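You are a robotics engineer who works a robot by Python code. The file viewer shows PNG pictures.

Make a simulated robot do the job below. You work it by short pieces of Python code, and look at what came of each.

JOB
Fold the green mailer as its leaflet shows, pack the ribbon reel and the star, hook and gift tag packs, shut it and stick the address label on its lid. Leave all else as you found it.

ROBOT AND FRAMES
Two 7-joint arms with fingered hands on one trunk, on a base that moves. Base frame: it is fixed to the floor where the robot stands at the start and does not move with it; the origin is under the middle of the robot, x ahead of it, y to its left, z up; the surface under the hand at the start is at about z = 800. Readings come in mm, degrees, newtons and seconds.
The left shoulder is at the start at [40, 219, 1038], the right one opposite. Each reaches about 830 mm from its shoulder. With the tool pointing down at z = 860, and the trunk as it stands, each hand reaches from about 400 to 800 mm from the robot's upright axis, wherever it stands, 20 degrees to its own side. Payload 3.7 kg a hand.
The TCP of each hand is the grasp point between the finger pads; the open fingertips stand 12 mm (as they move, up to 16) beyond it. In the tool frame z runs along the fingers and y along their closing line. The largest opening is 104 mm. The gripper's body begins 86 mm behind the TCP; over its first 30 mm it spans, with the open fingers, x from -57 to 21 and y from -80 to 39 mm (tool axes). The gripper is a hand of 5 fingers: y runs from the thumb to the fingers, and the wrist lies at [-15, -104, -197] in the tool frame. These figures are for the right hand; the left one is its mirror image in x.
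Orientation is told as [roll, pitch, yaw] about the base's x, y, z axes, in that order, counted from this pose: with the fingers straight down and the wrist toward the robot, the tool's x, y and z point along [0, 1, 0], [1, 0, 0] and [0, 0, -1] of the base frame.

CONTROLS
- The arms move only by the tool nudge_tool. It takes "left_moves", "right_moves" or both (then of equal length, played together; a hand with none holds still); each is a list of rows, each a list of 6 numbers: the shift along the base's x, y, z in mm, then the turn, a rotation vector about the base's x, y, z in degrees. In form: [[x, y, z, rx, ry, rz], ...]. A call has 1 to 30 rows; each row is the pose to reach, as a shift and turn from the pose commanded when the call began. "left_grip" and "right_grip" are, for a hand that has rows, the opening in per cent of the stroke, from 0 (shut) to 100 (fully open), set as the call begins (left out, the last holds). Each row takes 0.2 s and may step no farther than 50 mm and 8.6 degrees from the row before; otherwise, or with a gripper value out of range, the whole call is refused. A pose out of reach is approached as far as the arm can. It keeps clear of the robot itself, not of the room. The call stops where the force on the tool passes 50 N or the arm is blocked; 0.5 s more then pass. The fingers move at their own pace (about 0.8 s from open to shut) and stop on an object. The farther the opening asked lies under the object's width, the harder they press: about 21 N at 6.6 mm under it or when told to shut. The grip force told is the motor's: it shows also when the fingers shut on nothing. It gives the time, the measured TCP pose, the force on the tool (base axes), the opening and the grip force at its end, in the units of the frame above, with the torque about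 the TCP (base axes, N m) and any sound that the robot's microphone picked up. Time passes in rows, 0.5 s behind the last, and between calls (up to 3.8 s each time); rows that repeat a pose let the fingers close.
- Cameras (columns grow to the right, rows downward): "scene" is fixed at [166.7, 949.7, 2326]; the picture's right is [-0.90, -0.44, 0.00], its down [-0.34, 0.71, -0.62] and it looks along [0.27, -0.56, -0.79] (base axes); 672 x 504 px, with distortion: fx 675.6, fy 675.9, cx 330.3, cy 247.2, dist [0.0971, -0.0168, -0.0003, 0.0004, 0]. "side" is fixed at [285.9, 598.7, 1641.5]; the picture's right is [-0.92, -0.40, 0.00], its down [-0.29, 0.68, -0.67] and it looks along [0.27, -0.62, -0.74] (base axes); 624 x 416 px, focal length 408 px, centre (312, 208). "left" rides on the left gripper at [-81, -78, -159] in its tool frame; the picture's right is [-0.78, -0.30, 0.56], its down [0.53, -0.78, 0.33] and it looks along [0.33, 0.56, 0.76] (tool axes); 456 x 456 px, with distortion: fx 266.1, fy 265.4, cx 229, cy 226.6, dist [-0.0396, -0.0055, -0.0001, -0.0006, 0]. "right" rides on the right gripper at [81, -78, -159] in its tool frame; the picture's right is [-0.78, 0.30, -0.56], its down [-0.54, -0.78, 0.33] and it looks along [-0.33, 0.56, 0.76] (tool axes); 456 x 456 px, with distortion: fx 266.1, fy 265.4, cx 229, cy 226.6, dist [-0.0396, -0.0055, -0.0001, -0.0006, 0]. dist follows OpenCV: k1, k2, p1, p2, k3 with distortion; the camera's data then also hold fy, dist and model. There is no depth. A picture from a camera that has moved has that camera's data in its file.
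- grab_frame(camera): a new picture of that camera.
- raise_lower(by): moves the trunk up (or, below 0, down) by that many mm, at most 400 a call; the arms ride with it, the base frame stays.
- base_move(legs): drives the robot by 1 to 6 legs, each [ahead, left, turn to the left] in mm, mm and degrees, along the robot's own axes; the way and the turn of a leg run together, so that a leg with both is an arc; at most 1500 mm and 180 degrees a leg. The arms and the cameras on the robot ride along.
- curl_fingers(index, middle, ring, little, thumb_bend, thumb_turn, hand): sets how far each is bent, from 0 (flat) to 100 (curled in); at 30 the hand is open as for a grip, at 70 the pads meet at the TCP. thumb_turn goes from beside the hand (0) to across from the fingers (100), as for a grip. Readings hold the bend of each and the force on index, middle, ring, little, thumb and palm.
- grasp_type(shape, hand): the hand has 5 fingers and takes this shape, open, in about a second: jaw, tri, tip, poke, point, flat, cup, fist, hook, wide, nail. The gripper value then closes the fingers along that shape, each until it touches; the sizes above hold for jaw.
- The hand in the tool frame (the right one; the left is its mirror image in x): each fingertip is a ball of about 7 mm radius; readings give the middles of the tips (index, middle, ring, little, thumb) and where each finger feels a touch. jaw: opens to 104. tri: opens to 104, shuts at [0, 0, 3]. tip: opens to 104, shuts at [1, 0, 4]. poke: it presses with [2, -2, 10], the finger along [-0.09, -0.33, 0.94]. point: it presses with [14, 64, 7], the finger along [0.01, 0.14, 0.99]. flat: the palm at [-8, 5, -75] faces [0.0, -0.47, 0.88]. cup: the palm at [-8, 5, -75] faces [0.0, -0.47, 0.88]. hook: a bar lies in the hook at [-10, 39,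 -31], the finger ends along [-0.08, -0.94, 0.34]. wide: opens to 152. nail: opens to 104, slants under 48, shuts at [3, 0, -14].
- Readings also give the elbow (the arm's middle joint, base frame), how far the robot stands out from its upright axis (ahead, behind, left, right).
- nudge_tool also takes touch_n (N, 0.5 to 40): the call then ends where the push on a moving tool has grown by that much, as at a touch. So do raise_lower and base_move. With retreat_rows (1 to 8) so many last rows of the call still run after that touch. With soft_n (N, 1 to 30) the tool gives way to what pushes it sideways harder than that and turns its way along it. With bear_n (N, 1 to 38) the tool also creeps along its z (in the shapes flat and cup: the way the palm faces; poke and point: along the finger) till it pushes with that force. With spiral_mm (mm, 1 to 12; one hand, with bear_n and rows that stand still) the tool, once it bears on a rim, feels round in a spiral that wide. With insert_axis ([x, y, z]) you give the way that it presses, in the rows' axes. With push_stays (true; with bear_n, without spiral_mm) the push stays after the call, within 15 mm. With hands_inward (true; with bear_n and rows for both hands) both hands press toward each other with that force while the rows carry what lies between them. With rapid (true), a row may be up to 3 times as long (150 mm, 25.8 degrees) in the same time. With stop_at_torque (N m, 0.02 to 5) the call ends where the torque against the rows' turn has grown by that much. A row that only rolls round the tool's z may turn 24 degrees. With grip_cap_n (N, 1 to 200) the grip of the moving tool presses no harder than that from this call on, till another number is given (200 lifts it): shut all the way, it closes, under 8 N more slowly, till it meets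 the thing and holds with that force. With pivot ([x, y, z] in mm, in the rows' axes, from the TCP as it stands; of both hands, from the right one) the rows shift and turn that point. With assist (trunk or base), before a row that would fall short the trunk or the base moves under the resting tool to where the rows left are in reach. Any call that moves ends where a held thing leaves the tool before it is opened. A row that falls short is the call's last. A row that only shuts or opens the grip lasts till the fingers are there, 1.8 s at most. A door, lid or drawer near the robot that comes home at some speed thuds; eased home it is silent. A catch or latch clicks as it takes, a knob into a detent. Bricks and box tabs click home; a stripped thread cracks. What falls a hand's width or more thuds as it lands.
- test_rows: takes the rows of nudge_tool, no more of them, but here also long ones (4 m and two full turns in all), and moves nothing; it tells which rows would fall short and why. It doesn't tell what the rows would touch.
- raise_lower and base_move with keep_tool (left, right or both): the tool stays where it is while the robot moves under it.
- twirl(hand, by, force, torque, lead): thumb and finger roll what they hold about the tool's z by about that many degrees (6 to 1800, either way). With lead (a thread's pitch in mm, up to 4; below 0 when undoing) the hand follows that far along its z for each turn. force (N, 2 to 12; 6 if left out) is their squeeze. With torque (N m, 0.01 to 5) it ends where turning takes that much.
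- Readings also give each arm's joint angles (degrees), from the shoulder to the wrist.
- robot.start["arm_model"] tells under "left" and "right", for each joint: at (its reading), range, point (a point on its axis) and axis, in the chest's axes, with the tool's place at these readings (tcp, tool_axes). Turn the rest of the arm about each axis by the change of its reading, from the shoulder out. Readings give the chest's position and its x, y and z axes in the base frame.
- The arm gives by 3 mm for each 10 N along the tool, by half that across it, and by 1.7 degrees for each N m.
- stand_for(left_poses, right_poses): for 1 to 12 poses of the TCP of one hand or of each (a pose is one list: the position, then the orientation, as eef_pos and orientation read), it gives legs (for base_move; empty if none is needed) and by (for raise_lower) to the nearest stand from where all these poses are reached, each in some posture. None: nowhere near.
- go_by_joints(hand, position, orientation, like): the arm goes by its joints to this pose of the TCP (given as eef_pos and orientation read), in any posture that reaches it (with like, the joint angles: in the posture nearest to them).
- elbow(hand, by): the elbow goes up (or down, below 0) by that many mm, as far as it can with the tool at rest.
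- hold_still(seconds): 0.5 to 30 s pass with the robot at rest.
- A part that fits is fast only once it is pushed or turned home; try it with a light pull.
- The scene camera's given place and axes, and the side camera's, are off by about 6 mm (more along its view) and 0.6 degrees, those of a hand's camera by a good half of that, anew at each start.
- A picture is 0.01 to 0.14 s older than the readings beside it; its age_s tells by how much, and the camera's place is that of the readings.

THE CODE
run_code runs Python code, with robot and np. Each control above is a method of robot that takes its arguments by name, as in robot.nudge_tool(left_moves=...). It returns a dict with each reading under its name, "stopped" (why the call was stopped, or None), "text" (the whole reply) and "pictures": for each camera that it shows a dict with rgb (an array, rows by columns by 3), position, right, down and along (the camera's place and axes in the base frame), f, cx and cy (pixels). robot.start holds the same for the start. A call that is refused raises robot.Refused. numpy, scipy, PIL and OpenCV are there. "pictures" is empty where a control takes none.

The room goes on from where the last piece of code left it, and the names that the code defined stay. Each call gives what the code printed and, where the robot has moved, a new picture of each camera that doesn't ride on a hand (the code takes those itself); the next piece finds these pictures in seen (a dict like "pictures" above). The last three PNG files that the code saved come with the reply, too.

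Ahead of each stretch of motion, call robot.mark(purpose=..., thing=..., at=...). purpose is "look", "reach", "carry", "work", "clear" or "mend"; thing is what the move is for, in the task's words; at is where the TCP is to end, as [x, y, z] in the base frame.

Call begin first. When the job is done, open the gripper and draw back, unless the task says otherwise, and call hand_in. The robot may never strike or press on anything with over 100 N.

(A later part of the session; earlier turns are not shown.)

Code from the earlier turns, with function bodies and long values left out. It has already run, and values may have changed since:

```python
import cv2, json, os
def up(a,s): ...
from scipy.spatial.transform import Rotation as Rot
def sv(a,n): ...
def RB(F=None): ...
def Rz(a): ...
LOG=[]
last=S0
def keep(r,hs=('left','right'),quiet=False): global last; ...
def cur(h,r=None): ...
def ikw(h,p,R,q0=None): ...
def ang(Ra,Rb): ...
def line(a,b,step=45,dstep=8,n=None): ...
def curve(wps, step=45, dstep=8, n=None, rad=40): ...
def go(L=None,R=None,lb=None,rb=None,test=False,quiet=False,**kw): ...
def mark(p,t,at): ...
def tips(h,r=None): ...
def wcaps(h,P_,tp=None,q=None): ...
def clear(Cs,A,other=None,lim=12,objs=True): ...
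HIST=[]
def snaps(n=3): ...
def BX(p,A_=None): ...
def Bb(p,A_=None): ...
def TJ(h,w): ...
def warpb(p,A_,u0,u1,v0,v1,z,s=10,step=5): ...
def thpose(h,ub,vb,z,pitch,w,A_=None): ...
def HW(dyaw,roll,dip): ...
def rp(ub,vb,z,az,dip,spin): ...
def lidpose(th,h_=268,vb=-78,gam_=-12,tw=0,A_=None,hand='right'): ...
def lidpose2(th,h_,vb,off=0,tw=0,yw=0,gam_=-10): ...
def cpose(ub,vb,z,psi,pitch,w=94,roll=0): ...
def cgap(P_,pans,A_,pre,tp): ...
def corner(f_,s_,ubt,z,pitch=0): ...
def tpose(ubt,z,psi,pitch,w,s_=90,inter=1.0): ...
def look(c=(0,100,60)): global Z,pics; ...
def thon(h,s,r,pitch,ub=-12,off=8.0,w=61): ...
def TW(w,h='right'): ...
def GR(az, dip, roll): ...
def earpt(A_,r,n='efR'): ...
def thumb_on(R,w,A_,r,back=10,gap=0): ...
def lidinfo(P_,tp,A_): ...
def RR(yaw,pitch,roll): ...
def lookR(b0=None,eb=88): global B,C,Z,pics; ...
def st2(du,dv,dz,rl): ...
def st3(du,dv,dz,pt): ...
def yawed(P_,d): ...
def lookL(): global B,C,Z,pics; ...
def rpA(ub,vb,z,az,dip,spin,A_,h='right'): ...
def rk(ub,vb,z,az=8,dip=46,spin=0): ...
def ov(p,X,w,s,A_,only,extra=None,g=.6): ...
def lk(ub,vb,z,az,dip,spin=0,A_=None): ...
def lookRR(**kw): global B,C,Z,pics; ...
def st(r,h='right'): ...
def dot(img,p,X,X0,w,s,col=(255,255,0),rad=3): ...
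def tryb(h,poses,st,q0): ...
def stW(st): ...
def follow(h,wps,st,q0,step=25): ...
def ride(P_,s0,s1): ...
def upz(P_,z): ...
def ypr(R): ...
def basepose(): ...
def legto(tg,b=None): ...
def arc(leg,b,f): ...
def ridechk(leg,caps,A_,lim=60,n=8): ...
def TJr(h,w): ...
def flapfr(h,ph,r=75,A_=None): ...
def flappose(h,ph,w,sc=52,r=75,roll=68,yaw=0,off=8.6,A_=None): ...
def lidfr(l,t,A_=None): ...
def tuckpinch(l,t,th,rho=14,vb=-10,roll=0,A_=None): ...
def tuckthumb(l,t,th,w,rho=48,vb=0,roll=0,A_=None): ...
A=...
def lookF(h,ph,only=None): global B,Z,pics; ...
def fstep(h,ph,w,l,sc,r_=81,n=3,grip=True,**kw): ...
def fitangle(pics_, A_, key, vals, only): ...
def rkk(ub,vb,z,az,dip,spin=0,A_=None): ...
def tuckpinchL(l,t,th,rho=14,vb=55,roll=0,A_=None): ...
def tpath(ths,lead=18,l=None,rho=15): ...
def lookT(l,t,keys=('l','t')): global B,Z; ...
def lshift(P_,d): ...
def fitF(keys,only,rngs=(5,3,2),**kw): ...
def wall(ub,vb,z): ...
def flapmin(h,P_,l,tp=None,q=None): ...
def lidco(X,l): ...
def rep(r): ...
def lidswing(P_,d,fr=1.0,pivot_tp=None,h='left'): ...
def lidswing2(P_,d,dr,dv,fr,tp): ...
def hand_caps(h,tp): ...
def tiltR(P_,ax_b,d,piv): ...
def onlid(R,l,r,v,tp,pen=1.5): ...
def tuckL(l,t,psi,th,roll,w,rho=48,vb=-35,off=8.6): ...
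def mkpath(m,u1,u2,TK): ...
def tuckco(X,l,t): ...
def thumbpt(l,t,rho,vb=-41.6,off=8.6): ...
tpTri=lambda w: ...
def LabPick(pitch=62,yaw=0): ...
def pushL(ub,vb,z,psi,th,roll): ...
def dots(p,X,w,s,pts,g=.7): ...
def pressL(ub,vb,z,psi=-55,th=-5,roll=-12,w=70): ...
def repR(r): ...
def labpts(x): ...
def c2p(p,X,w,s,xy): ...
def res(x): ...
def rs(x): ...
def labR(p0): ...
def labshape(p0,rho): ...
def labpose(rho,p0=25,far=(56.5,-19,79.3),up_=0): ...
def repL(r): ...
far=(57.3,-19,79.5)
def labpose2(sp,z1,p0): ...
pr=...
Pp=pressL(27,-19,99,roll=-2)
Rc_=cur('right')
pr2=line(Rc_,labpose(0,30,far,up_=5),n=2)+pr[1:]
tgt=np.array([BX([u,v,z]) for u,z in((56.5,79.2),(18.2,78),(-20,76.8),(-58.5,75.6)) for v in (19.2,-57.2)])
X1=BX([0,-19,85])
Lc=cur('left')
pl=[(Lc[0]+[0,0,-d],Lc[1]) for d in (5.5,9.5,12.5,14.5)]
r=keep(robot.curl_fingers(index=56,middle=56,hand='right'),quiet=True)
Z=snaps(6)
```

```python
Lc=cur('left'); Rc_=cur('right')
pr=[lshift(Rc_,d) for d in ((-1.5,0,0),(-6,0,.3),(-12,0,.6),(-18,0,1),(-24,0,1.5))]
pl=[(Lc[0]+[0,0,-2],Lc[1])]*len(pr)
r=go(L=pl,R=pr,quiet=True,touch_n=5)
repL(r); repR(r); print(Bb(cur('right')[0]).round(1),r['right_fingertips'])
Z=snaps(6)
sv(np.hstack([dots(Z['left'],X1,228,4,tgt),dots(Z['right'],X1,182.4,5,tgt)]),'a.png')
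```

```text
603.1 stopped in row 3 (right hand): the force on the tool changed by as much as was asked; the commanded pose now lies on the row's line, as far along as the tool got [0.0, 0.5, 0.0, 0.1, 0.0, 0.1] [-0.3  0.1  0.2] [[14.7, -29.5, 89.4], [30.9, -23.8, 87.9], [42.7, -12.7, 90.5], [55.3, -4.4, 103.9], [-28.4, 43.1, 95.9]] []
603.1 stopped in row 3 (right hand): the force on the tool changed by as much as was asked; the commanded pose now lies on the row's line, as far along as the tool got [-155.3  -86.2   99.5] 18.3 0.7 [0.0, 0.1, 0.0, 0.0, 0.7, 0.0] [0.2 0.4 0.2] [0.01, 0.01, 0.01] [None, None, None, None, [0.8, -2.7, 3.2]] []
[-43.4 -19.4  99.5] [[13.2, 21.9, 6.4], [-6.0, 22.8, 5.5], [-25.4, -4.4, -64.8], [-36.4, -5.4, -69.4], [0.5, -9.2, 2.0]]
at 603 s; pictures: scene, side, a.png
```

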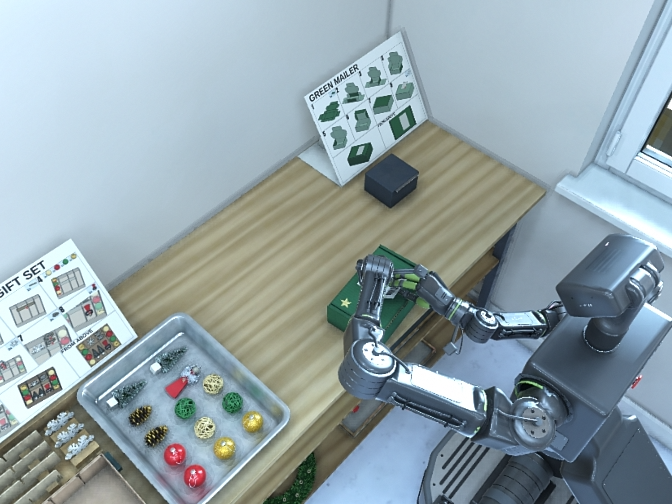

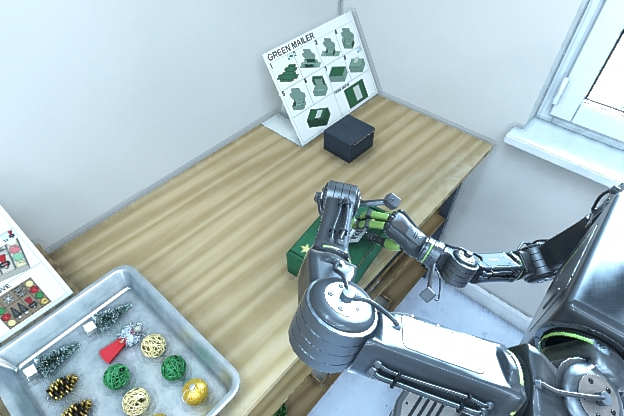

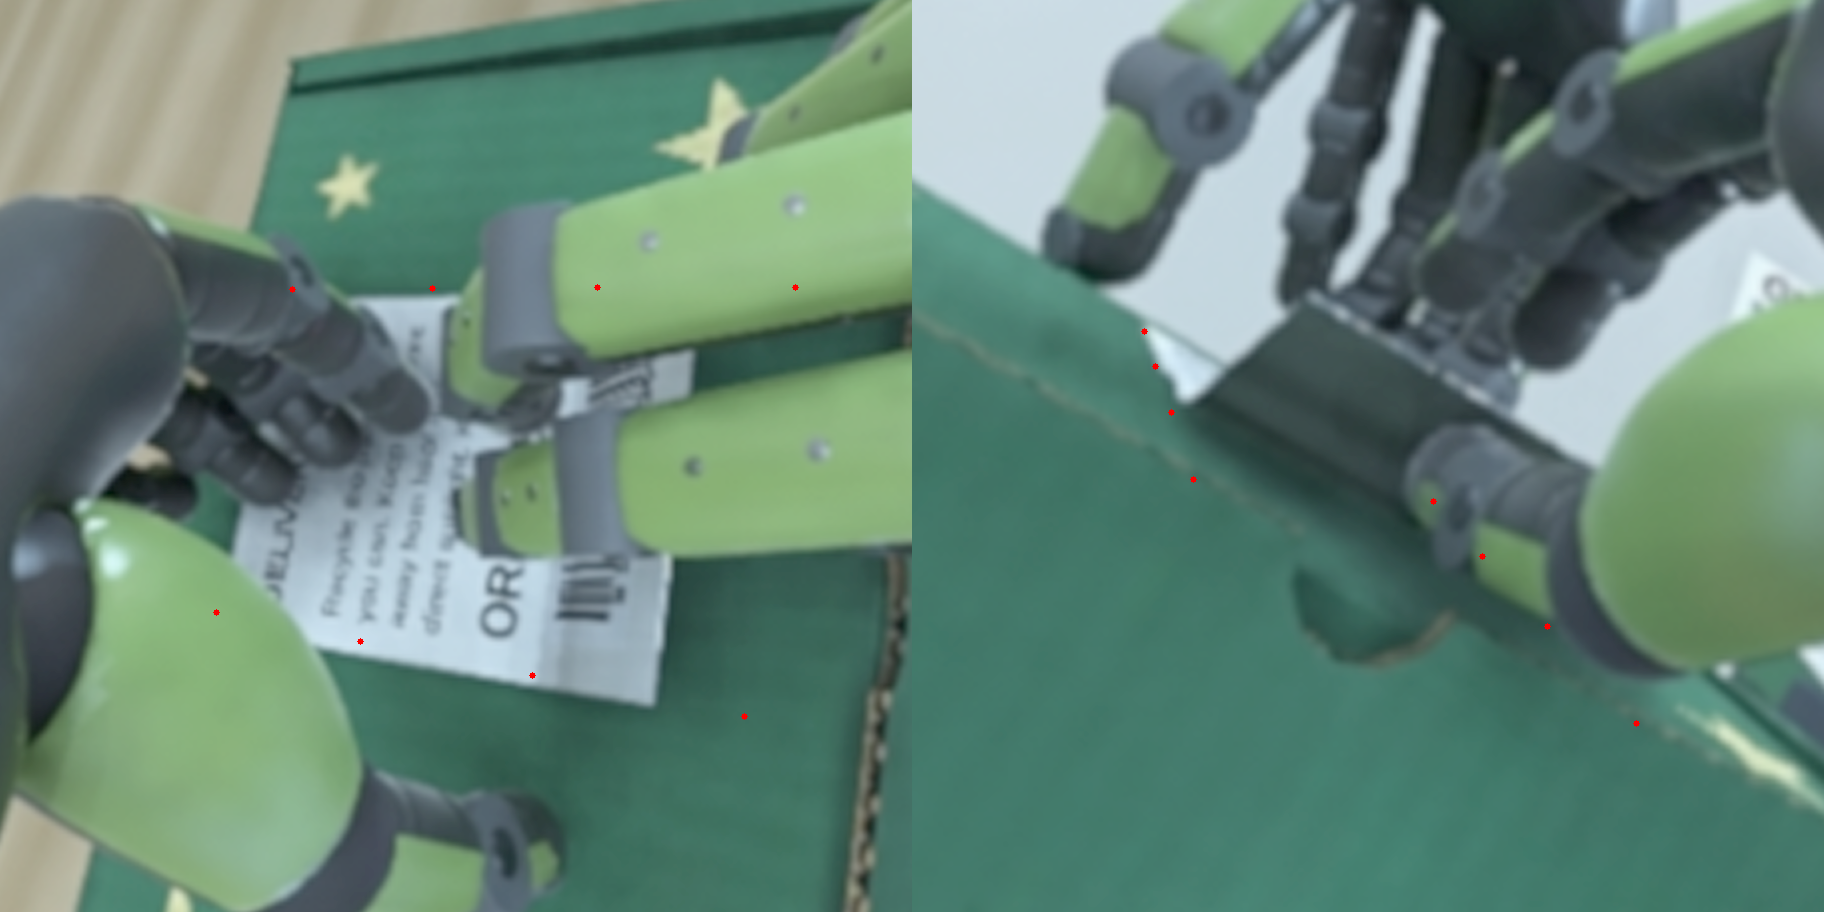

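```python
A.update(du=-117.0,dv=-61.5)
Rc_=cur('right'); tpR=np.array(last['right_fingertips']); ct=np.array(last['right_touch'][4]); piv=Rc_[0]+Rc_[1]@ct
print(Bb(piv).round(1),Bb(tips('right')[4]).round(1),ypr(Rz(-A['yaw'])@Rc_[1]))
def rollT(P_,d,piv,sh=(0,0,0)):
    Rr=Rot.from_rotvec(Rz(A['yaw'])@np.array([0,1.,0])*np.radians(d)).as_matrix()
    return lshift((piv+Rr@(P_[0]-piv),Rr@P_[1]),sh)
LC=wcaps('left',cur('left'),q=last['left_joint angles']); q=last['right_joint angles']
for d in (0,10,20,30,40,50):
    P_=rollT(Rc_,d,piv); q,e,m,_=ikw('right',*P_,q)
    print(d,ypr(Rz(-A['yaw'])@P_[1]),Bb(P_[0]).round(),'m%.0f'%m,q.round().astype(int).tolist(),[Bb(t).round().tolist() for t in (tpR@P_[1].T+P_[0])[[0,1,4]]],clear(wcaps('right',P_,q=q),A,LC,lim=22))
print(go(R=[rollT(Rc_,d,piv) for d in range(5,55,5)],test=True)[:200])
```

```text
[-39.6 -18.6  95.6] [-43.6 -19.1  90.4] [ 2. 63. -0.]
0 [ 2. 63. -0.] [-41. -19.  99.] m25 [16, 13, -56, 119, -61, -55, 65] [[-26.0, -6.0, 116.0], [-26.0, -25.0, 117.0], [-44.0, -19.0, 90.0]] {'t2-f': 0.8, 't3-f': 4.3, 't2-l': 5.3, 't2-t': 5.4, 't3-l': 7.1, 't3-t': 7.2, 'i2-OTHER': 14.8}
10 [ 2. 53.  0.] [-41. -19. 100.] m22 [19, 10, -54, 122, -45, -64, 53] [[-23.0, -6.0, 113.0], [-22.0, -25.0, 115.0], [-44.0, -19.0, 91.0]] {'t2-f': 7.1, 't3-l': 8.0, 't3-f': 8.9, 't2-l': 10.9, 't2-t': 10.9, 'i1-OTHER': 11.2, 'i2-OTHER': 11.2}
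20 [ 1. 43.  1.] [-40. -19. 100.] m20 [24, 7, -51, 124, -32, -74, 44] [[-20.0, -6.0, 110.0], [-19.0, -25.0, 111.0], [-45.0, -19.0, 92.0]] {'i1-OTHER': 6.6, 'i2-OTHER': 7.1, 'm1-OTHER': 8.0, 'm2-OTHER': 8.5, 't3-l': 9.0, 'm3-OTHER': 11.3, 't2-f': 12.5}
30 [ 1. 33.  1.] [-39. -19. 100.] m21 [29, 5, -49, 123, -20, -86, 40] [[-18.0, -6.0, 106.0], [-17.0, -25.0, 107.0], [-46.0, -19.0, 93.0]] {'m1-OTHER': 0.8, 'm2-OTHER': 1.3, 'i1-OTHER': 3.8, 'i2-OTHER': 4.7, 'm3-OTHER': 7.8, 't3-l': 10.0, 'palm-OTHER': 11.9}
40 [ 1. 23.  1.] [-38. -19. 100.] m18 [40, 6, -50, 120, -6, -97, 45] [[-16.0, -6.0, 102.0], [-15.0, -25.0, 103.0], [-46.0, -19.0, 94.0]] {'m1-OTHER': -4.5, 'm2-OTHER': -4.0, 'palm-OTHER': 0.5, 'i1-OTHER': 1.3, 'm3-OTHER': 3.7, 'i2-OTHER': 5.0, 't3-l': 11.1}
50 [ 1. 13.  1.] [-38. -19.  99.] m21 [74, 20, -76, 115, 30, -94, 77] [[-15.0, -6.0, 98.0], [-14.0, -25.0, 99.0], [-46.0, -19.0, 95.0]] {'m1-OTHER': -9.9, 'm2-OTHER': -9.4, 'palm-OTHER': -7.8, 'i1-OTHER': -3.3, 'm3-OTHER': 0.2, 'wrist-OTHER': 7.1, 'i2-OTHER': 8.0}
every row is in reach
right fingertips at the last pose, as now bent (base frame): [[448.0, 6.0, 901.0], [446.0, -13.0, 901.0], [401.0, -26.0, 964.0], [398.0, -37.0, 968.0], [416.0, -1.0, 898.0]]
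at 603 s; pictures: scene, side
```

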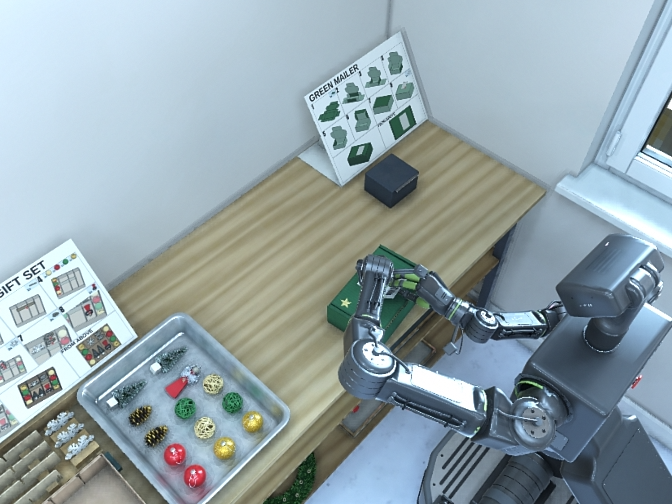

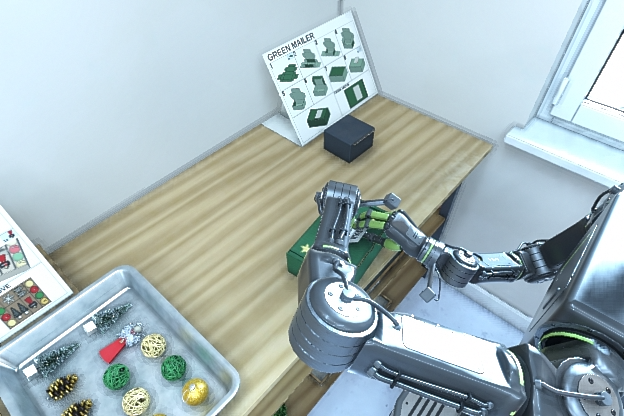

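```python
import inspect
Z=snaps(1)
sv(np.hstack([dots(Z['left'],X1,228,4,tgt),dots(Z['right'],X1,182.4,5,tgt)]),'a.png')
```

```text
at 603 s; pictures: a.png
```

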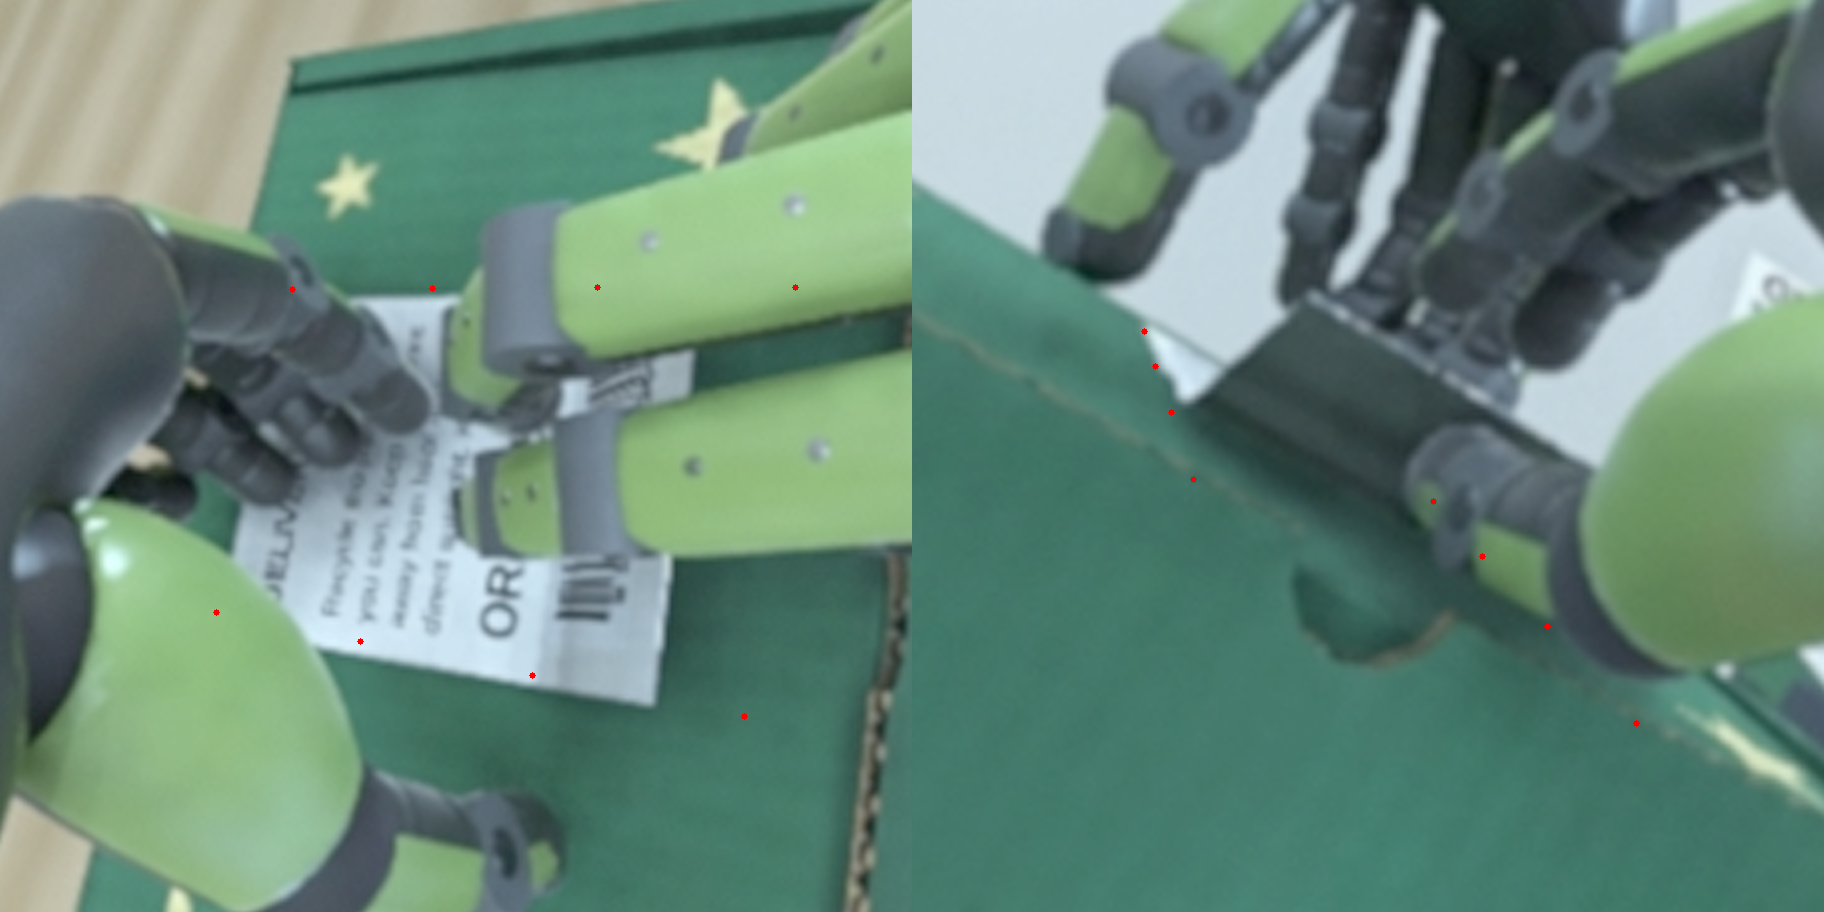

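```python
print(last['text'])
print(Bb(cur('right')[0]),ypr(cur('right')[1]),[Bb(t).round(1).tolist() for t in tips('right')])
print(Bb(cur('left')[0]),ypr(cur('left')[1]),[Bb(t).round(1).tolist() for t in tips('left')])
sv(np.hstack([up(Z['left']['rgb'],2),up(Z['right']['rgb'],2)]),'a.png')
sv(np.hstack([dots(Z['side'],X1,152,6,tgt),dots(Z['scene'],X1,152,6,tgt)]),'b.png')
for L_ in LOG[-8:]:
    print(L_['t'],L_['stopped'],L_.get('right_finger forces'),L_.get('right_touch'),np.round(np.array(L_['right_ft_force'])@RB(),1))
```

```text
t: 603.1
left_eef_pos: [463.3, 15.5, 895.6]
left_orientation: [-2.1, 4.0, -65.4]
left_ft_force: [-0.2, 0.2, 0.2]
left_ft_torque: [-0.02, -0.04, 0.01]
left_gripper_width: 70.9
left_gripper_force: 0.1
left_shape: jaw
left_bend: [44.0, 41.0, 43.0, 44.0, 43.0, 99.0]
left_finger forces: [0.0, 0.5, 0.0, 0.1, 0.0, 0.1]
left_fingertips: [[-5.4, 40.7, 3.6], [11.2, 45.5, 4.1], [27.1, 43.0, 1.1], [41.7, 42.6, -12.8], [1.1, -43.7, 2.7]]
left_touch: [-, [15.7, 44.9, 11.7], -, -, -]
left_joint angles: [110.7, 30.3, -116.3, 95.8, 100.3, -40.7, 15.2]
left_elbow: [357.5, 376.5, 1179.4]
right_eef_pos: [419.8, -3.0, 899.5]
right_orientation: [-0.3, -62.8, -8.4]
right_ft_force: [0.3, 0.3, 0.2]
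right_ft_torque: [0.01, 0.01, 0.01]
right_gripper_width: 18.3
right_gripper_force: 0.7
right_shape: fingers
right_bend: [56.0, 57.0, 100.0, 100.0, 68.0, 100.0]
right_finger forces: [0.0, 0.1, 0.0, 0.0, 0.7, 0.0]
right_fingertips: [[13.2, 21.9, 6.4], [-6.0, 22.8, 5.5], [-25.4, -4.4, -64.8], [-36.4, -5.4, -69.4], [0.5, -9.2, 2.0]]
right_touch: [-, -, -, -, [0.8, -2.7, 3.2]]
right_joint angles: [13.9, 11.1, -53.9, 118.8, -62.1, -53.0, 63.7]
right_elbow: [1.7, -169.7, 781.0]
left joints allow a turn about the tool's z of: [100.0, -170.0]
right joints allow a turn about the tool's z of: [40.0, -240.0]
trunk travel left (down, up): [-323.0, 149.0]
robot x, y, heading: [-41.8, 124.5, -16.9]
stands out: [589.0, 388.0, 440.0, 336.0]
chest position: [-41.8, 121.2, 1084.1]
chest axes: [[0.9551, -0.2963, -0.0014], [0.2963, 0.9551, -0.0005], [0.0015, 0.0001, 1.0]]
stopped in row 3 (right hand): the force on the tool changed by as much as was asked; the commanded pose now lies on the row's line, as far along as the tool got
[-41.20725856 -19.48081339  99.5       ] [10. 63. -0.] [[-25.9, -5.7, 116.0], [-25.7, -24.9, 117.3], [-100.0, -46.7, 125.3], [-104.2, -57.9, 126.5], [-43.6, -19.1, 90.4]]
[-1.81694858  6.65160861 95.6       ] [-47.  -4.  -2.] [[16.9, -29.5, 89.4], [33.1, -23.9, 87.9], [44.9, -12.8, 90.5], [57.6, -4.5, 103.9], [-26.2, 43.0, 95.9]]
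590.9 stopped in row 6 (left hand): the force on the tool changed by as much as was asked; the commanded pose now lies on the row's line, as far along as the tool got [4.8, 3.2, 0.1, 0.0, 7.8, 0.0] [[8.1, -2.1, 2.8], [-10.4, -1.2, 1.5], None, None, [0.5, -2.1, 1.8]] [-1.3  0.   0.3]
593.5 None [0.0, 0.0, 0.0, 0.0, 0.5, 0.1] [None, None, None, None, [0.1, -9.7, 2.4]] [-0.4 -0.4 -0.1]
594.2 None [0.0, 0.1, 0.0, 0.0, 0.4, 0.0] [None, None, None, None, [1.3, -10.0, 1.3]] [-0.1 -1.  -0.4]
596.7 None [3.9, 3.6, 0.0, 0.0, 6.6, 0.1] [[8.0, -3.3, 3.1], [-8.8, -3.6, 1.9], None, None, [1.2, -3.0, 1.9]] [-0.8  0.7 -0.3]
599.3 None [4.9, 2.8, 0.1, 0.0, 7.1, 0.0] [[9.0, -3.2, 2.2], [-8.9, -3.3, 1.5], None, None, [0.9, -2.7, 1.9]] [ 0.4 -0.4  0.2]
600.6 None [4.7, 3.0, 0.0, 0.1, 7.2, 0.0] [[9.8, -2.2, 3.0], [-9.3, -2.6, 3.2], None, None, [1.5, -3.6, 2.2]] [-0.6  0.  -0.6]
601.9 None [0.0, 0.0, 0.0, 0.0, 1.1, 0.0] [None, None, None, None, [1.4, -2.6, 2.4]] [-0.5  0.  -0.4]
603.1 stopped in row 3 (right hand): the force on the tool changed by as much as was asked; the commanded pose now lies on the row's line, as far along as the tool got [0.0, 0.1, 0.0, 0.0, 0.7, 0.0] [None, None, None, None, [0.8, -2.7, 3.2]] [0.2 0.4 0.2]
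at 603 s; pictures: a.png, b.png
```

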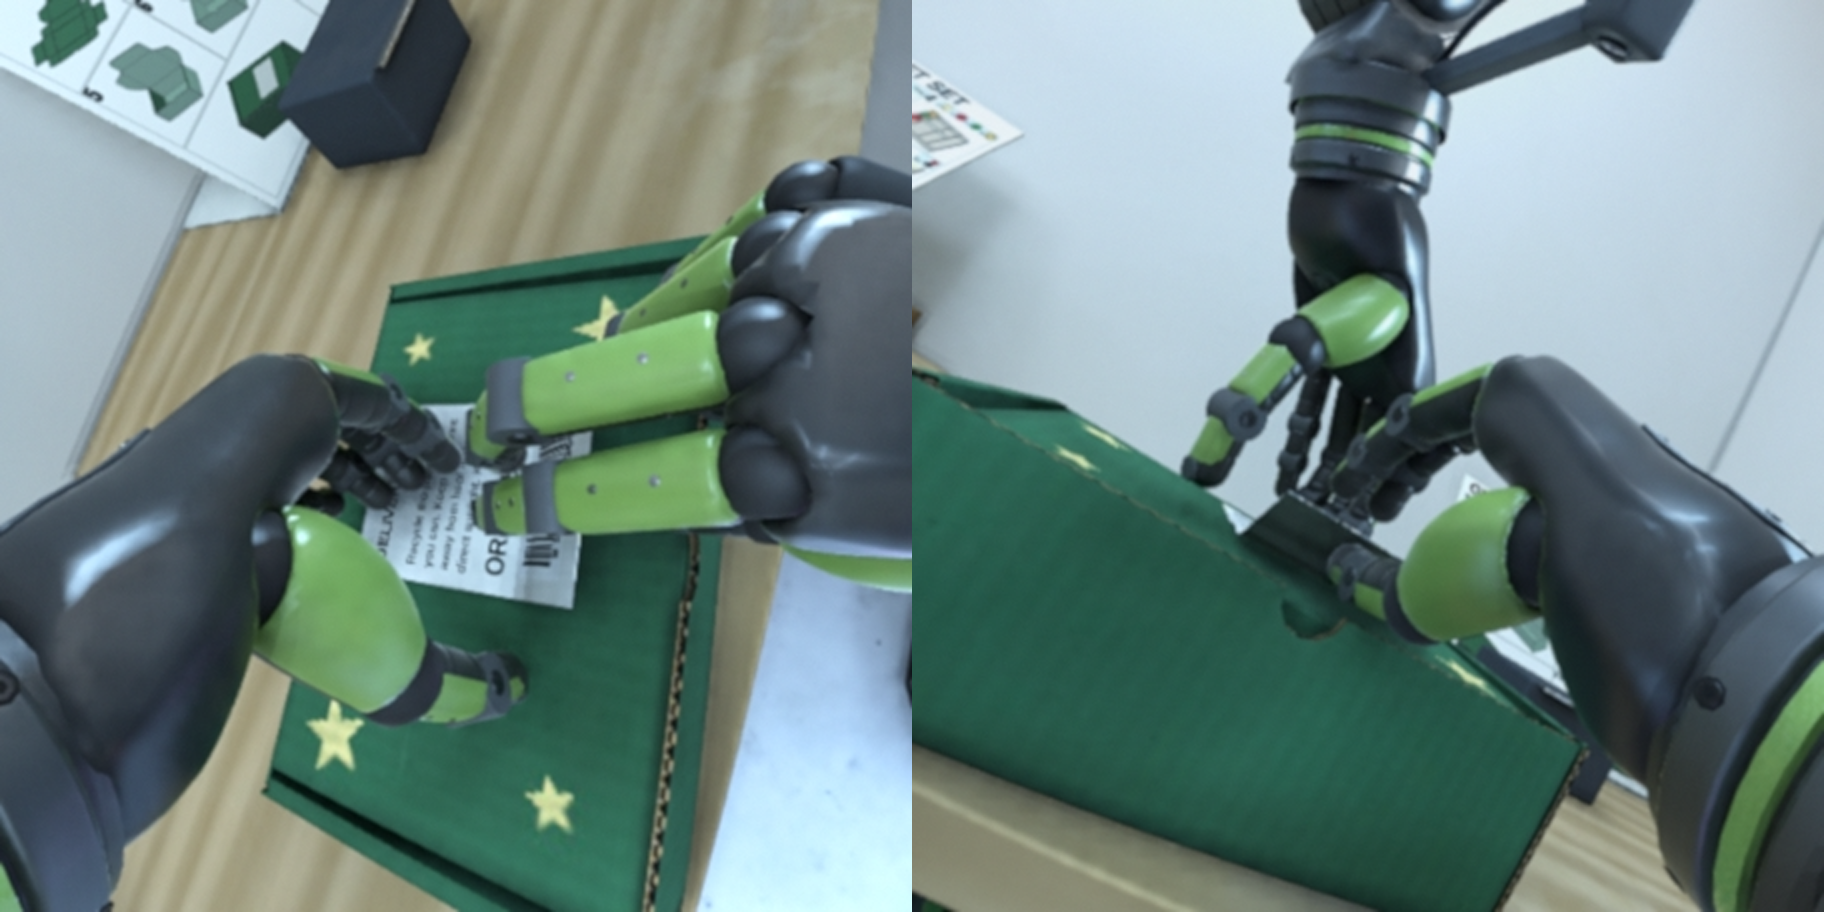

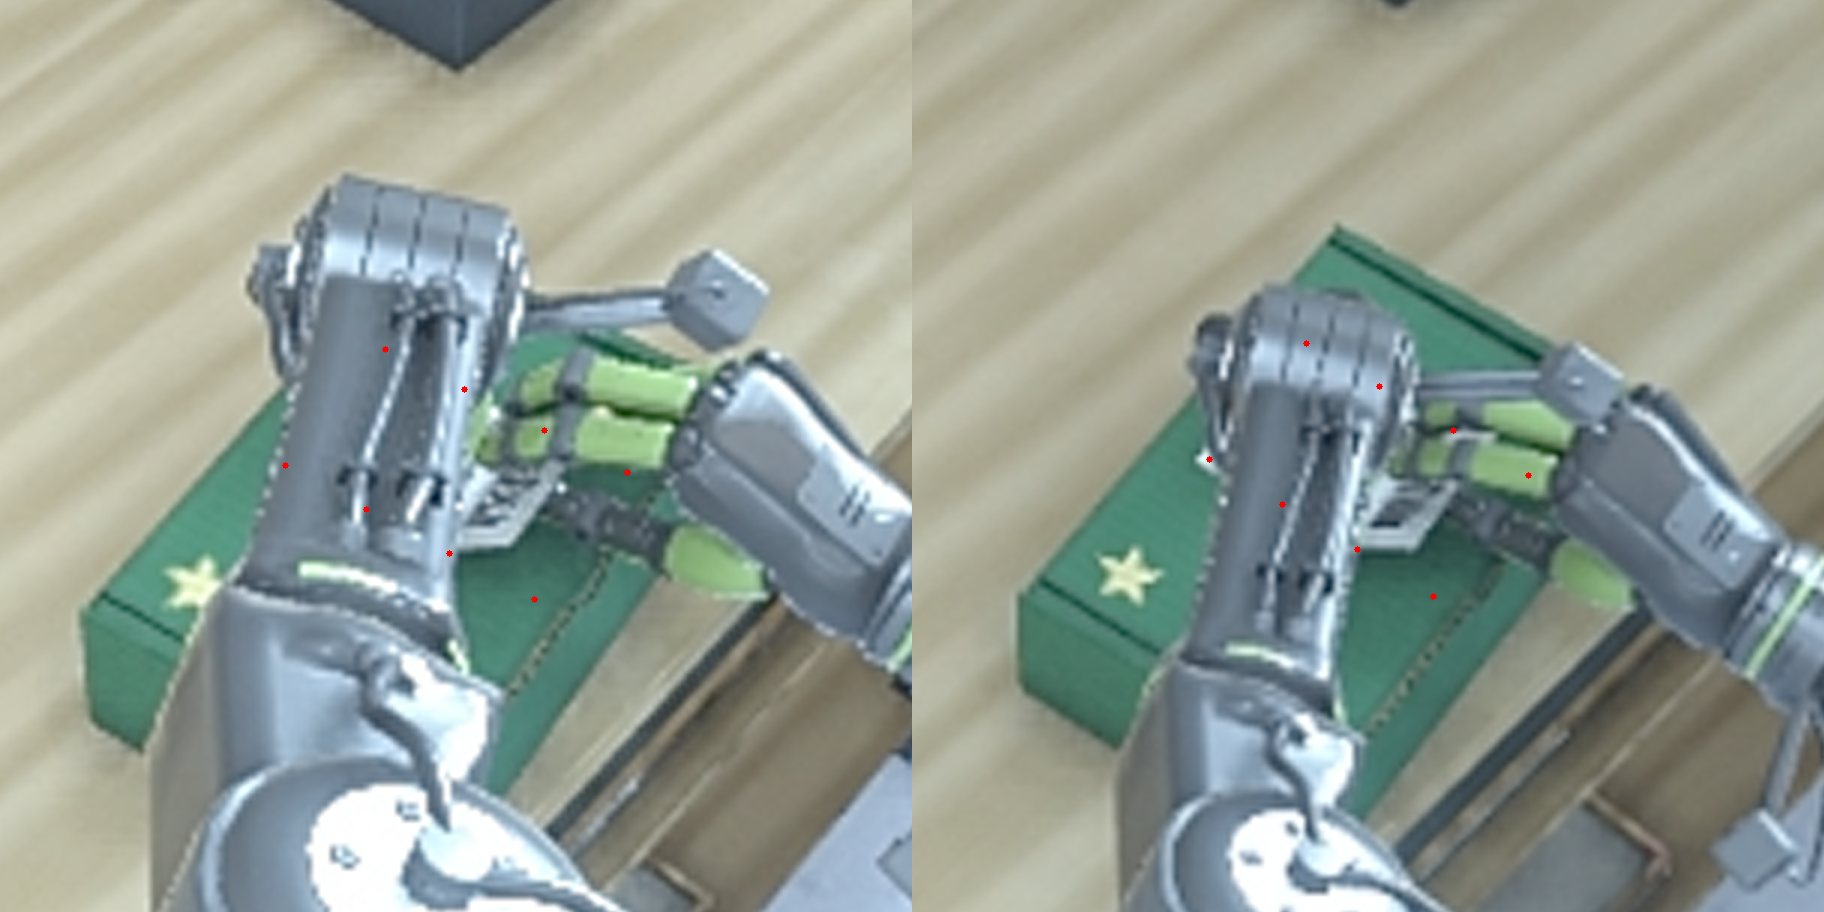

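```python
for L_ in LOG[-14:]:
    pr,Rr_=cur('right',L_); 
    print(L_['t'],(L_['stopped'] or '')[:60],'R',Bb(pr).round(1),ypr(Rr_),'w',L_['right_gripper_width'],L_['right_finger forces'],'F',np.round(np.array(L_['right_ft_force'])@RB(),1),'th',Bb(tips('right',L_)[4]).round(1),'| L',L_['left_finger forces'],np.round(np.array(L_['left_ft_force'])@RB(),1),Bb(tips('left',L_)[1]).round(1))
print([h[0] for h in HIST[-10:]])
ims=[]
for t,Zh,lg in HIST[-8:]:
    a=dots(Zh['right'],X1,152,3,tgt); cv2.putText(a,str(t),(5,25),0,.8,(255,255,0),2); ims.append(a)
sv(np.vstack([np.hstack(ims[:4]),np.hstack(ims[4:])]),'a.png')
ims=[]
for t,Zh,lg in HIST[-8:]:
    a=dots(Zh['left'],X1,228,2,tgt); cv2.putText(a,str(t),(5,25),0,.8,(255,255,0),2); ims.append(a)
sv(np.vstack([np.hstack(ims[:4]),np.hstack(ims[4:])]),'b.png')
```

```text
578.2  R [ 127.9 -361.9   78.3] [-2. 62.  0.] w 28.0 [0.0, 0.0, 0.0, 0.0, 0.0, 0.1] F [0.6 0.4 0.6] th [ 121.  -360.9   57.5] | L [0.0, 0.0, 0.1, 0.1, 0.1, 0.0] [ 0.2 -0.  -0.6] [ 63.4  36.7 119.8]
579.3  R [ 125.9 -361.4   77.8] [-2. 62.  0.] w 0.0 [2.6, 0.6, 0.0, 0.0, 1.8, 0.1] F [-0.2 -0.5  1.5] th [ 125.3 -360.6   66.5] | L [0.1, 0.0, 0.0, 0.0, 0.0, 0.0] [-0.1 -0.1  0.3] [ 63.8  36.7 119.7]
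581.5  R [ 127.  -360.8   97.4] [-1. 62. -0.] w 0.0 [4.3, 3.3, 0.0, 0.0, 7.8, 0.0] F [-0.3  0.  -0.2] th [ 125.4 -360.9   90.8] | L [0.0, 0.1, 0.0, 0.1, 0.0, 0.0] [ 0.4 -0.8  0.8] [ 66.   35.7 119.8]
584.3  R [  36.  -200.6  171. ] [ 1. 73. -0.] w 0.0 [4.6, 3.5, 0.0, 0.1, 7.9, 0.0] F [-0.1 -0.3 -0.7] th [  35.6 -201.   164.2] | L [0.0, 0.1, 0.1, 0.0, 0.0, 0.1] [ 0.9 -0.4 -0.2] [ 65.9  36.1 119.8]
587.0  R [  0.9 -19.3 155.8] [-10.  68.  14.] w 0.0 [4.8, 3.0, 0.1, 0.0, 7.9, 0.0] F [-0.2 -0.1 -0.4] th [ 1.00e-01 -1.90e+01  1.49e+02] | L [0.1, 0.0, 0.0, 0.1, 0.0, 0.0] [ 0.1  0.3 -0.1] [ 65.9  37.5 118.9]
589.0  R [-17.3 -21.  104.6] [-12.  68.  15.] w 0.0 [4.8, 3.0, 0.0, 0.0, 7.7, 0.0] F [-0.3 -0.9 -0.1] th [-18.1 -20.7  97.8] | L [0.1, 0.1, 0.0, 0.1, 0.0, 0.0] [ 0.3 -0.  -0.2] [ 61.4 -19.   97.7]
590.9 stopped in row 6 (left hand): the force on the tool changed  R [-17.2 -21.1 104.8] [-12.  68.  15.] w 0.0 [4.8, 3.2, 0.1, 0.0, 7.8, 0.0] F [-1.3  0.   0.3] th [-17.9 -20.8  98. ] | L [0.0, 0.5, 1.4, 0.0, 0.0, 0.1] [-0.5  0.4  2.5] [ 63.2 -20.4  89.6]
593.5  R [-78.4 -32.8 123.8] [-12.  68.  15.] w 13.8 [0.0, 0.0, 0.0, 0.0, 0.5, 0.1] F [-0.4 -0.4 -0.1] th [-81.6 -30.9 108.8] | L [0.0, 2.2, 4.0, 0.1, 0.0, 0.1] [-1.   1.4  5.8] [ 64.2 -19.9  88.5]
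594.2  R [-76.5 -33.3 121.4] [-12.  68.  15.] w 6.0 [0.0, 0.1, 0.0, 0.0, 0.4, 0.0] F [-0.1 -1.  -0.4] th [-79.6 -31.3 106.4] | L [0.0, 3.4, 1.8, 0.0, 0.1, 0.1] [-0.8  0.1  4.7] [ 64.8 -21.3  88.8]
596.7  R [-20.2 -16.9 162.9] [-12.  68.  15.] w 0.1 [3.9, 3.6, 0.0, 0.0, 6.6, 0.1] F [-0.8  0.7 -0.3] th [-21.1 -14.2 155.2] | L [0.1, 0.1, 0.1, 0.0, 0.0, 0.1] [0.6 0.1 0. ] [ 41.6  48.1 117.1]
599.3  R [-38.7 -19.6 101.7] [10. 63. -0.] w 0.2 [4.9, 2.8, 0.1, 0.0, 7.1, 0.0] F [ 0.4 -0.4  0.2] th [-40.7 -17.8  93.9] | L [0.0, 0.1, 0.1, 0.1, 0.0, 0.0] [-0.6  0.3 -0.6] [ 29.8 -18.2  97.7]
600.6  R [-38.9 -19.5 101.8] [10. 63. -0.] w 0.2 [4.7, 3.0, 0.0, 0.1, 7.2, 0.0] F [-0.6  0.  -0.6] th [-40.9 -17.6  94. ] | L [0.4, 4.5, 0.0, 0.0, 0.0, 0.1] [-0.2 -0.4  5.1] [ 29.5 -20.6  87.6]
601.9  R [-39.  -19.4 101.9] [10. 63. -0.] w 6.4 [0.0, 0.0, 0.0, 0.0, 1.1, 0.0] F [-0.5  0.  -0.4] th [-41.  -17.6  94.1] | L [0.0, 5.8, 0.0, 0.1, 0.0, 0.1] [-0.7  0.9  4.9] [ 30.  -20.   86.6]
603.1 stopped in row 3 (right hand): the force on the tool changed R [-41.2 -19.5  99.5] [10. 63. -0.] w 18.3 [0.0, 0.1, 0.0, 0.0, 0.7, 0.0] F [0.2 0.4 0.2] th [-43.6 -19.1  90.4] | L [0.0, 0.5, 0.0, 0.1, 0.0, 0.1] [-0.3  0.1  0.2] [ 33.1 -23.9  87.9]
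[589.0, 590.9, 593.5, 594.2, 596.7, 599.3, 600.6, 601.9, 603.1, 603.1]
at 603 s; pictures: a.png, b.png
```

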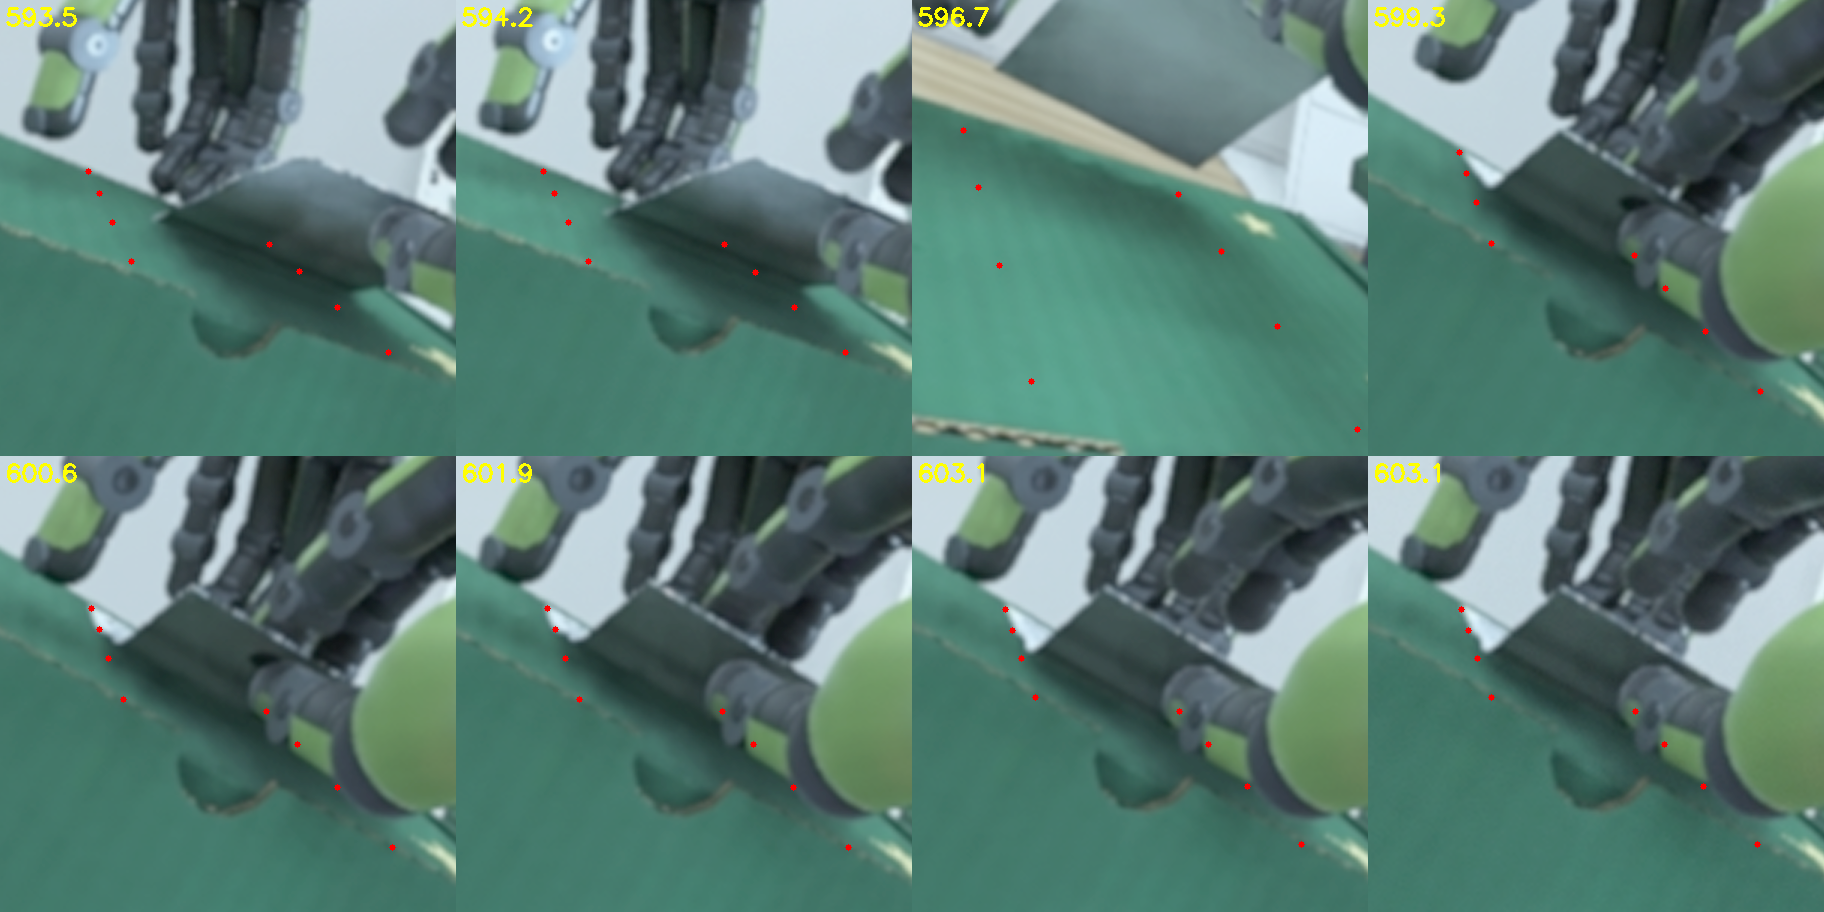

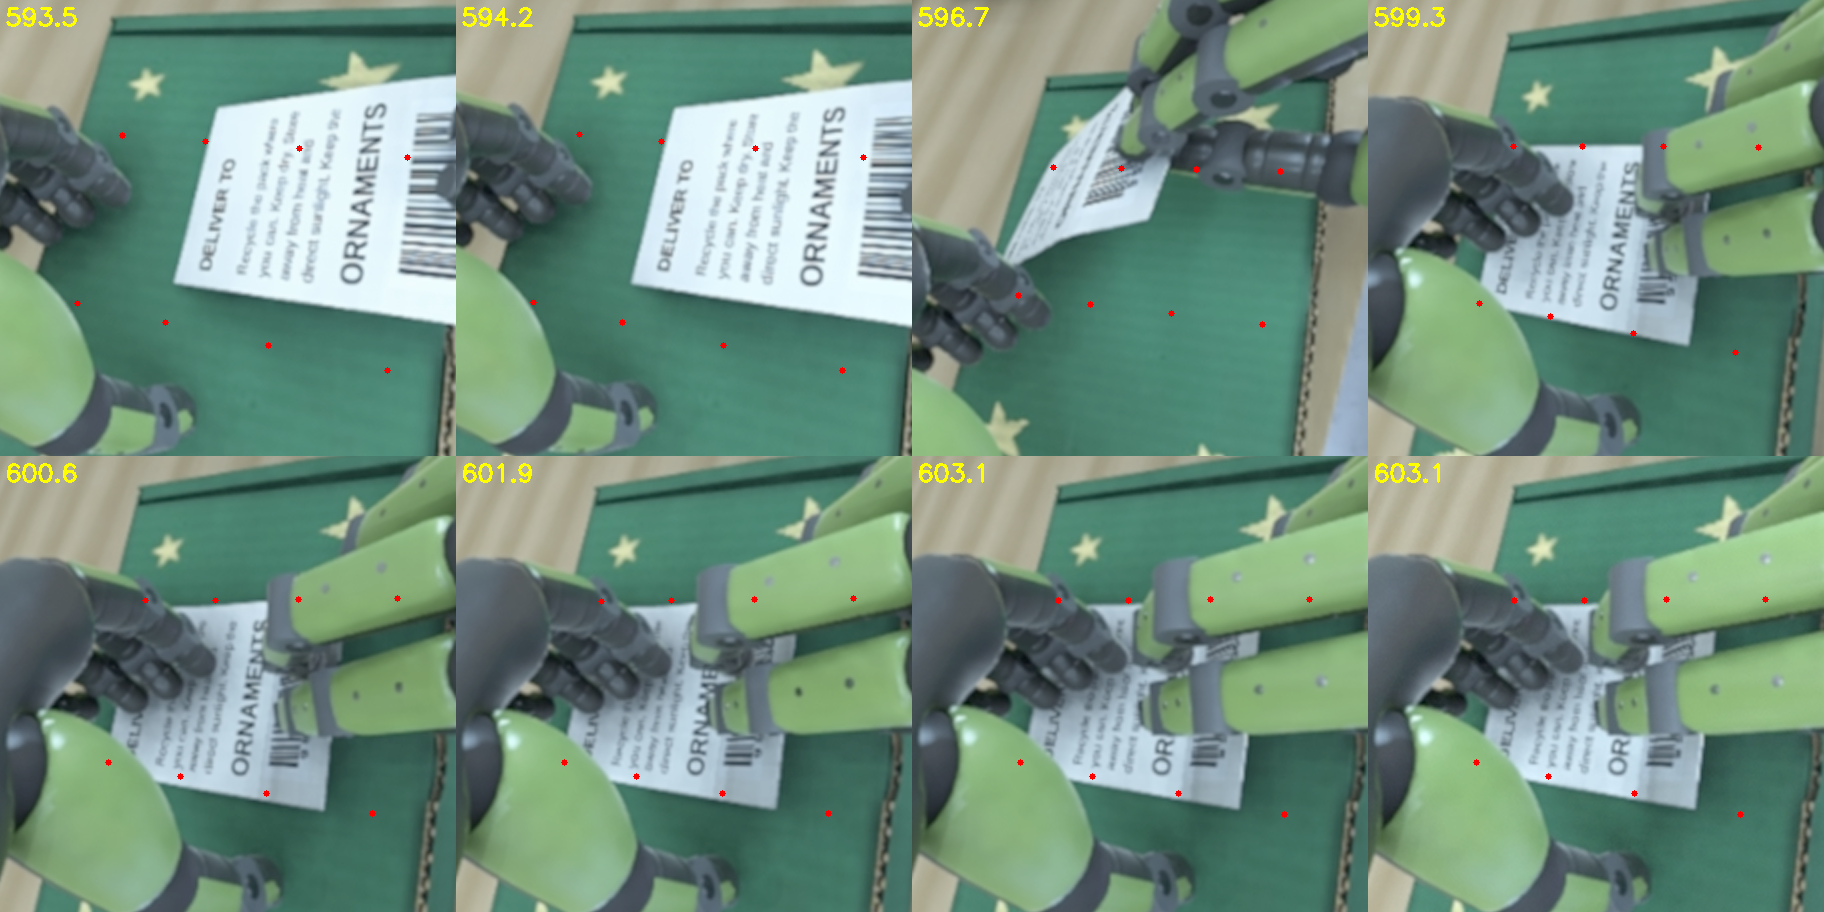

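```python
Rc_=cur('right'); Lc_=cur('left')
for n,a,b,r in wcaps('right',Rc_): print(n,Bb(a).round(1),Bb(b).round(1),r)
print()
for n,a,b,r in wcaps('left',Lc_): print(n,Bb(a).round(1),Bb(b).round(1),r)
print(clear(wcaps('right',Rc_),A,wcaps('left',Lc_),lim=15))
print(A)
```

```text
i1 [-98.1  -9.2 160. ] [-55.4  -7.2 146.2] 8.5
i2 [-55.4  -7.2 146.2] [-35.9  -6.3 130.5] 8
i3 [-35.9  -6.3 130.5] [-25.9  -5.7 116. ] 7
palm [-98.1  -9.2 160. ] [-156.8  -22.   119.6] 13
m1 [-96.1 -30.1 160.5] [-47.3 -27.  156.6] 8.5
m2 [-47.3 -27.  156.6] [-28.5 -25.6 136. ] 8
m3 [-28.5 -25.6 136. ] [-25.7 -24.9 117.3] 7
palm [-96.1 -30.1 160.5] [-156.4  -34.6  119.6] 13
r1 [-98.7 -49.2 158.8] [-66.  -46.9 125.1] 8.5
r2 [-66.  -46.9 125.1] [-88.2 -46.9 111.6] 8
r3 [-88.2 -46.9 111.6] [-100.   -46.7  125.3] 7
palm [-98.7 -49.2 158.8] [-156.   -46.   119.6] 13
l1 [-103.5  -67.4  154.9] [-74.5 -61.7 130.5] 8.5
l2 [-74.5 -61.7 130.5] [-90.4 -59.4 116.7] 8
l3 [-90.4 -59.4 116.7] [-104.2  -57.9  126.5] 7
palm [-103.5  -67.4  154.9] [-155.7  -56.8  119.6] 13
t1 [-134.6  -16.5  119.3] [-115.1  -17.9  100.3] 18
t2 [-110.2  -18.7   92.2] [-71.3 -19.   89.4] 9
t3 [-71.3 -19.   89.4] [-43.6 -19.1  90.4] 7.2
cuff [-176.5  -38.8  110.9] [-263.4  -41.7   97.1] 38
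wrist [-263.4  -41.7   97.1] [-263.4  -41.7   97.1] 56
cam [-232.1   59.4  100.5] [-232.1   59.4  100.5] 24
cam [-232.1   59.4  100.5] [-229.7  -15.6  100.7] 9

i1 [  9.9 -25.9 171.8] [ 21.1 -38.7 130. ] 8.5
i2 [ 21.1 -38.7 130. ] [ 20.7 -36.3 105.1] 8
i3 [ 20.7 -36.3 105.1] [ 16.9 -29.5  89.4] 7
palm [  9.9 -25.9 171.8] [-15.   30.5 209.7] 13
m1 [ 27.6 -14.6 170. ] [ 43.3 -37.4 129.6] 8.5
m2 [ 43.3 -37.4 129.6] [ 40.6 -34.2 101.9] 8
m3 [ 40.6 -34.2 101.9] [ 33.1 -23.9  87.9] 7
palm [ 27.6 -14.6 170. ] [ -4.8  37.8 209.3] 13
r1 [ 41.5  -1.2 171.5] [ 53.9 -22.2 131.3] 8.5
r2 [ 53.9 -22.2 131.3] [ 51.4 -20.7 105.5] 8
r3 [ 51.4 -20.7 105.5] [ 44.9 -12.8  90.5] 7
palm [ 41.5  -1.2 171.5] [  4.5  44.3 208.9] 13
l1 [ 52.9  13.9 174.3] [ 61.   -3.3 141.3] 8.5
l2 [ 61.   -3.3 141.3] [ 60.7  -6.4 120.5] 8
l3 [ 60.7  -6.4 120.5] [ 57.6  -4.5 103.9] 7
palm [ 52.9  13.9 174.3] [ 13.4  50.6 208.5] 13
t1 [-14.6  20.3 189.3] [-19.4  28.9 163.8] 18
t2 [-22.   33.8 156.2] [-29.1  45.8 119.6] 9
t3 [-29.1  45.8 119.6] [-26.2  43.   95.9] 7.2
cuff [-10.6  53.2 224.3] [-35.5  93.1 298.7] 38
wrist [-35.5  93.1 298.7] [-35.5  93.1 298.7] 56
cam [-108.2   20.9  272.1] [-108.2   20.9  272.1] 24
cam [-108.2   20.9  272.1] [-47.   64.2 269.4] 9
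{'t2-f': 0.8, 't3-f': 4.3, 't2-l': 5.3, 't2-t': 5.4, 't3-l': 7.1, 't3-t': 7.2, 'i2-OTHER': 14.8}
{'du': -117.0, 'dv': -61.5, 'yaw': 7.5, 'b': 88.3, 'l': 93.5, 'dR': 88, 'f': 89.5, 'efR': 86, 'ebR': 86, 'dL': 88, 'ebL': 90, 'efL': 90, 'sL': 90, 'pL': 88, 'iL': 92, 'sR': 89, 'pR': 88, 'iR': 92, 't': 87, 'tv': 0, 'dz': 0}
at 603 s; pictures: none, as the robot has not moved
```

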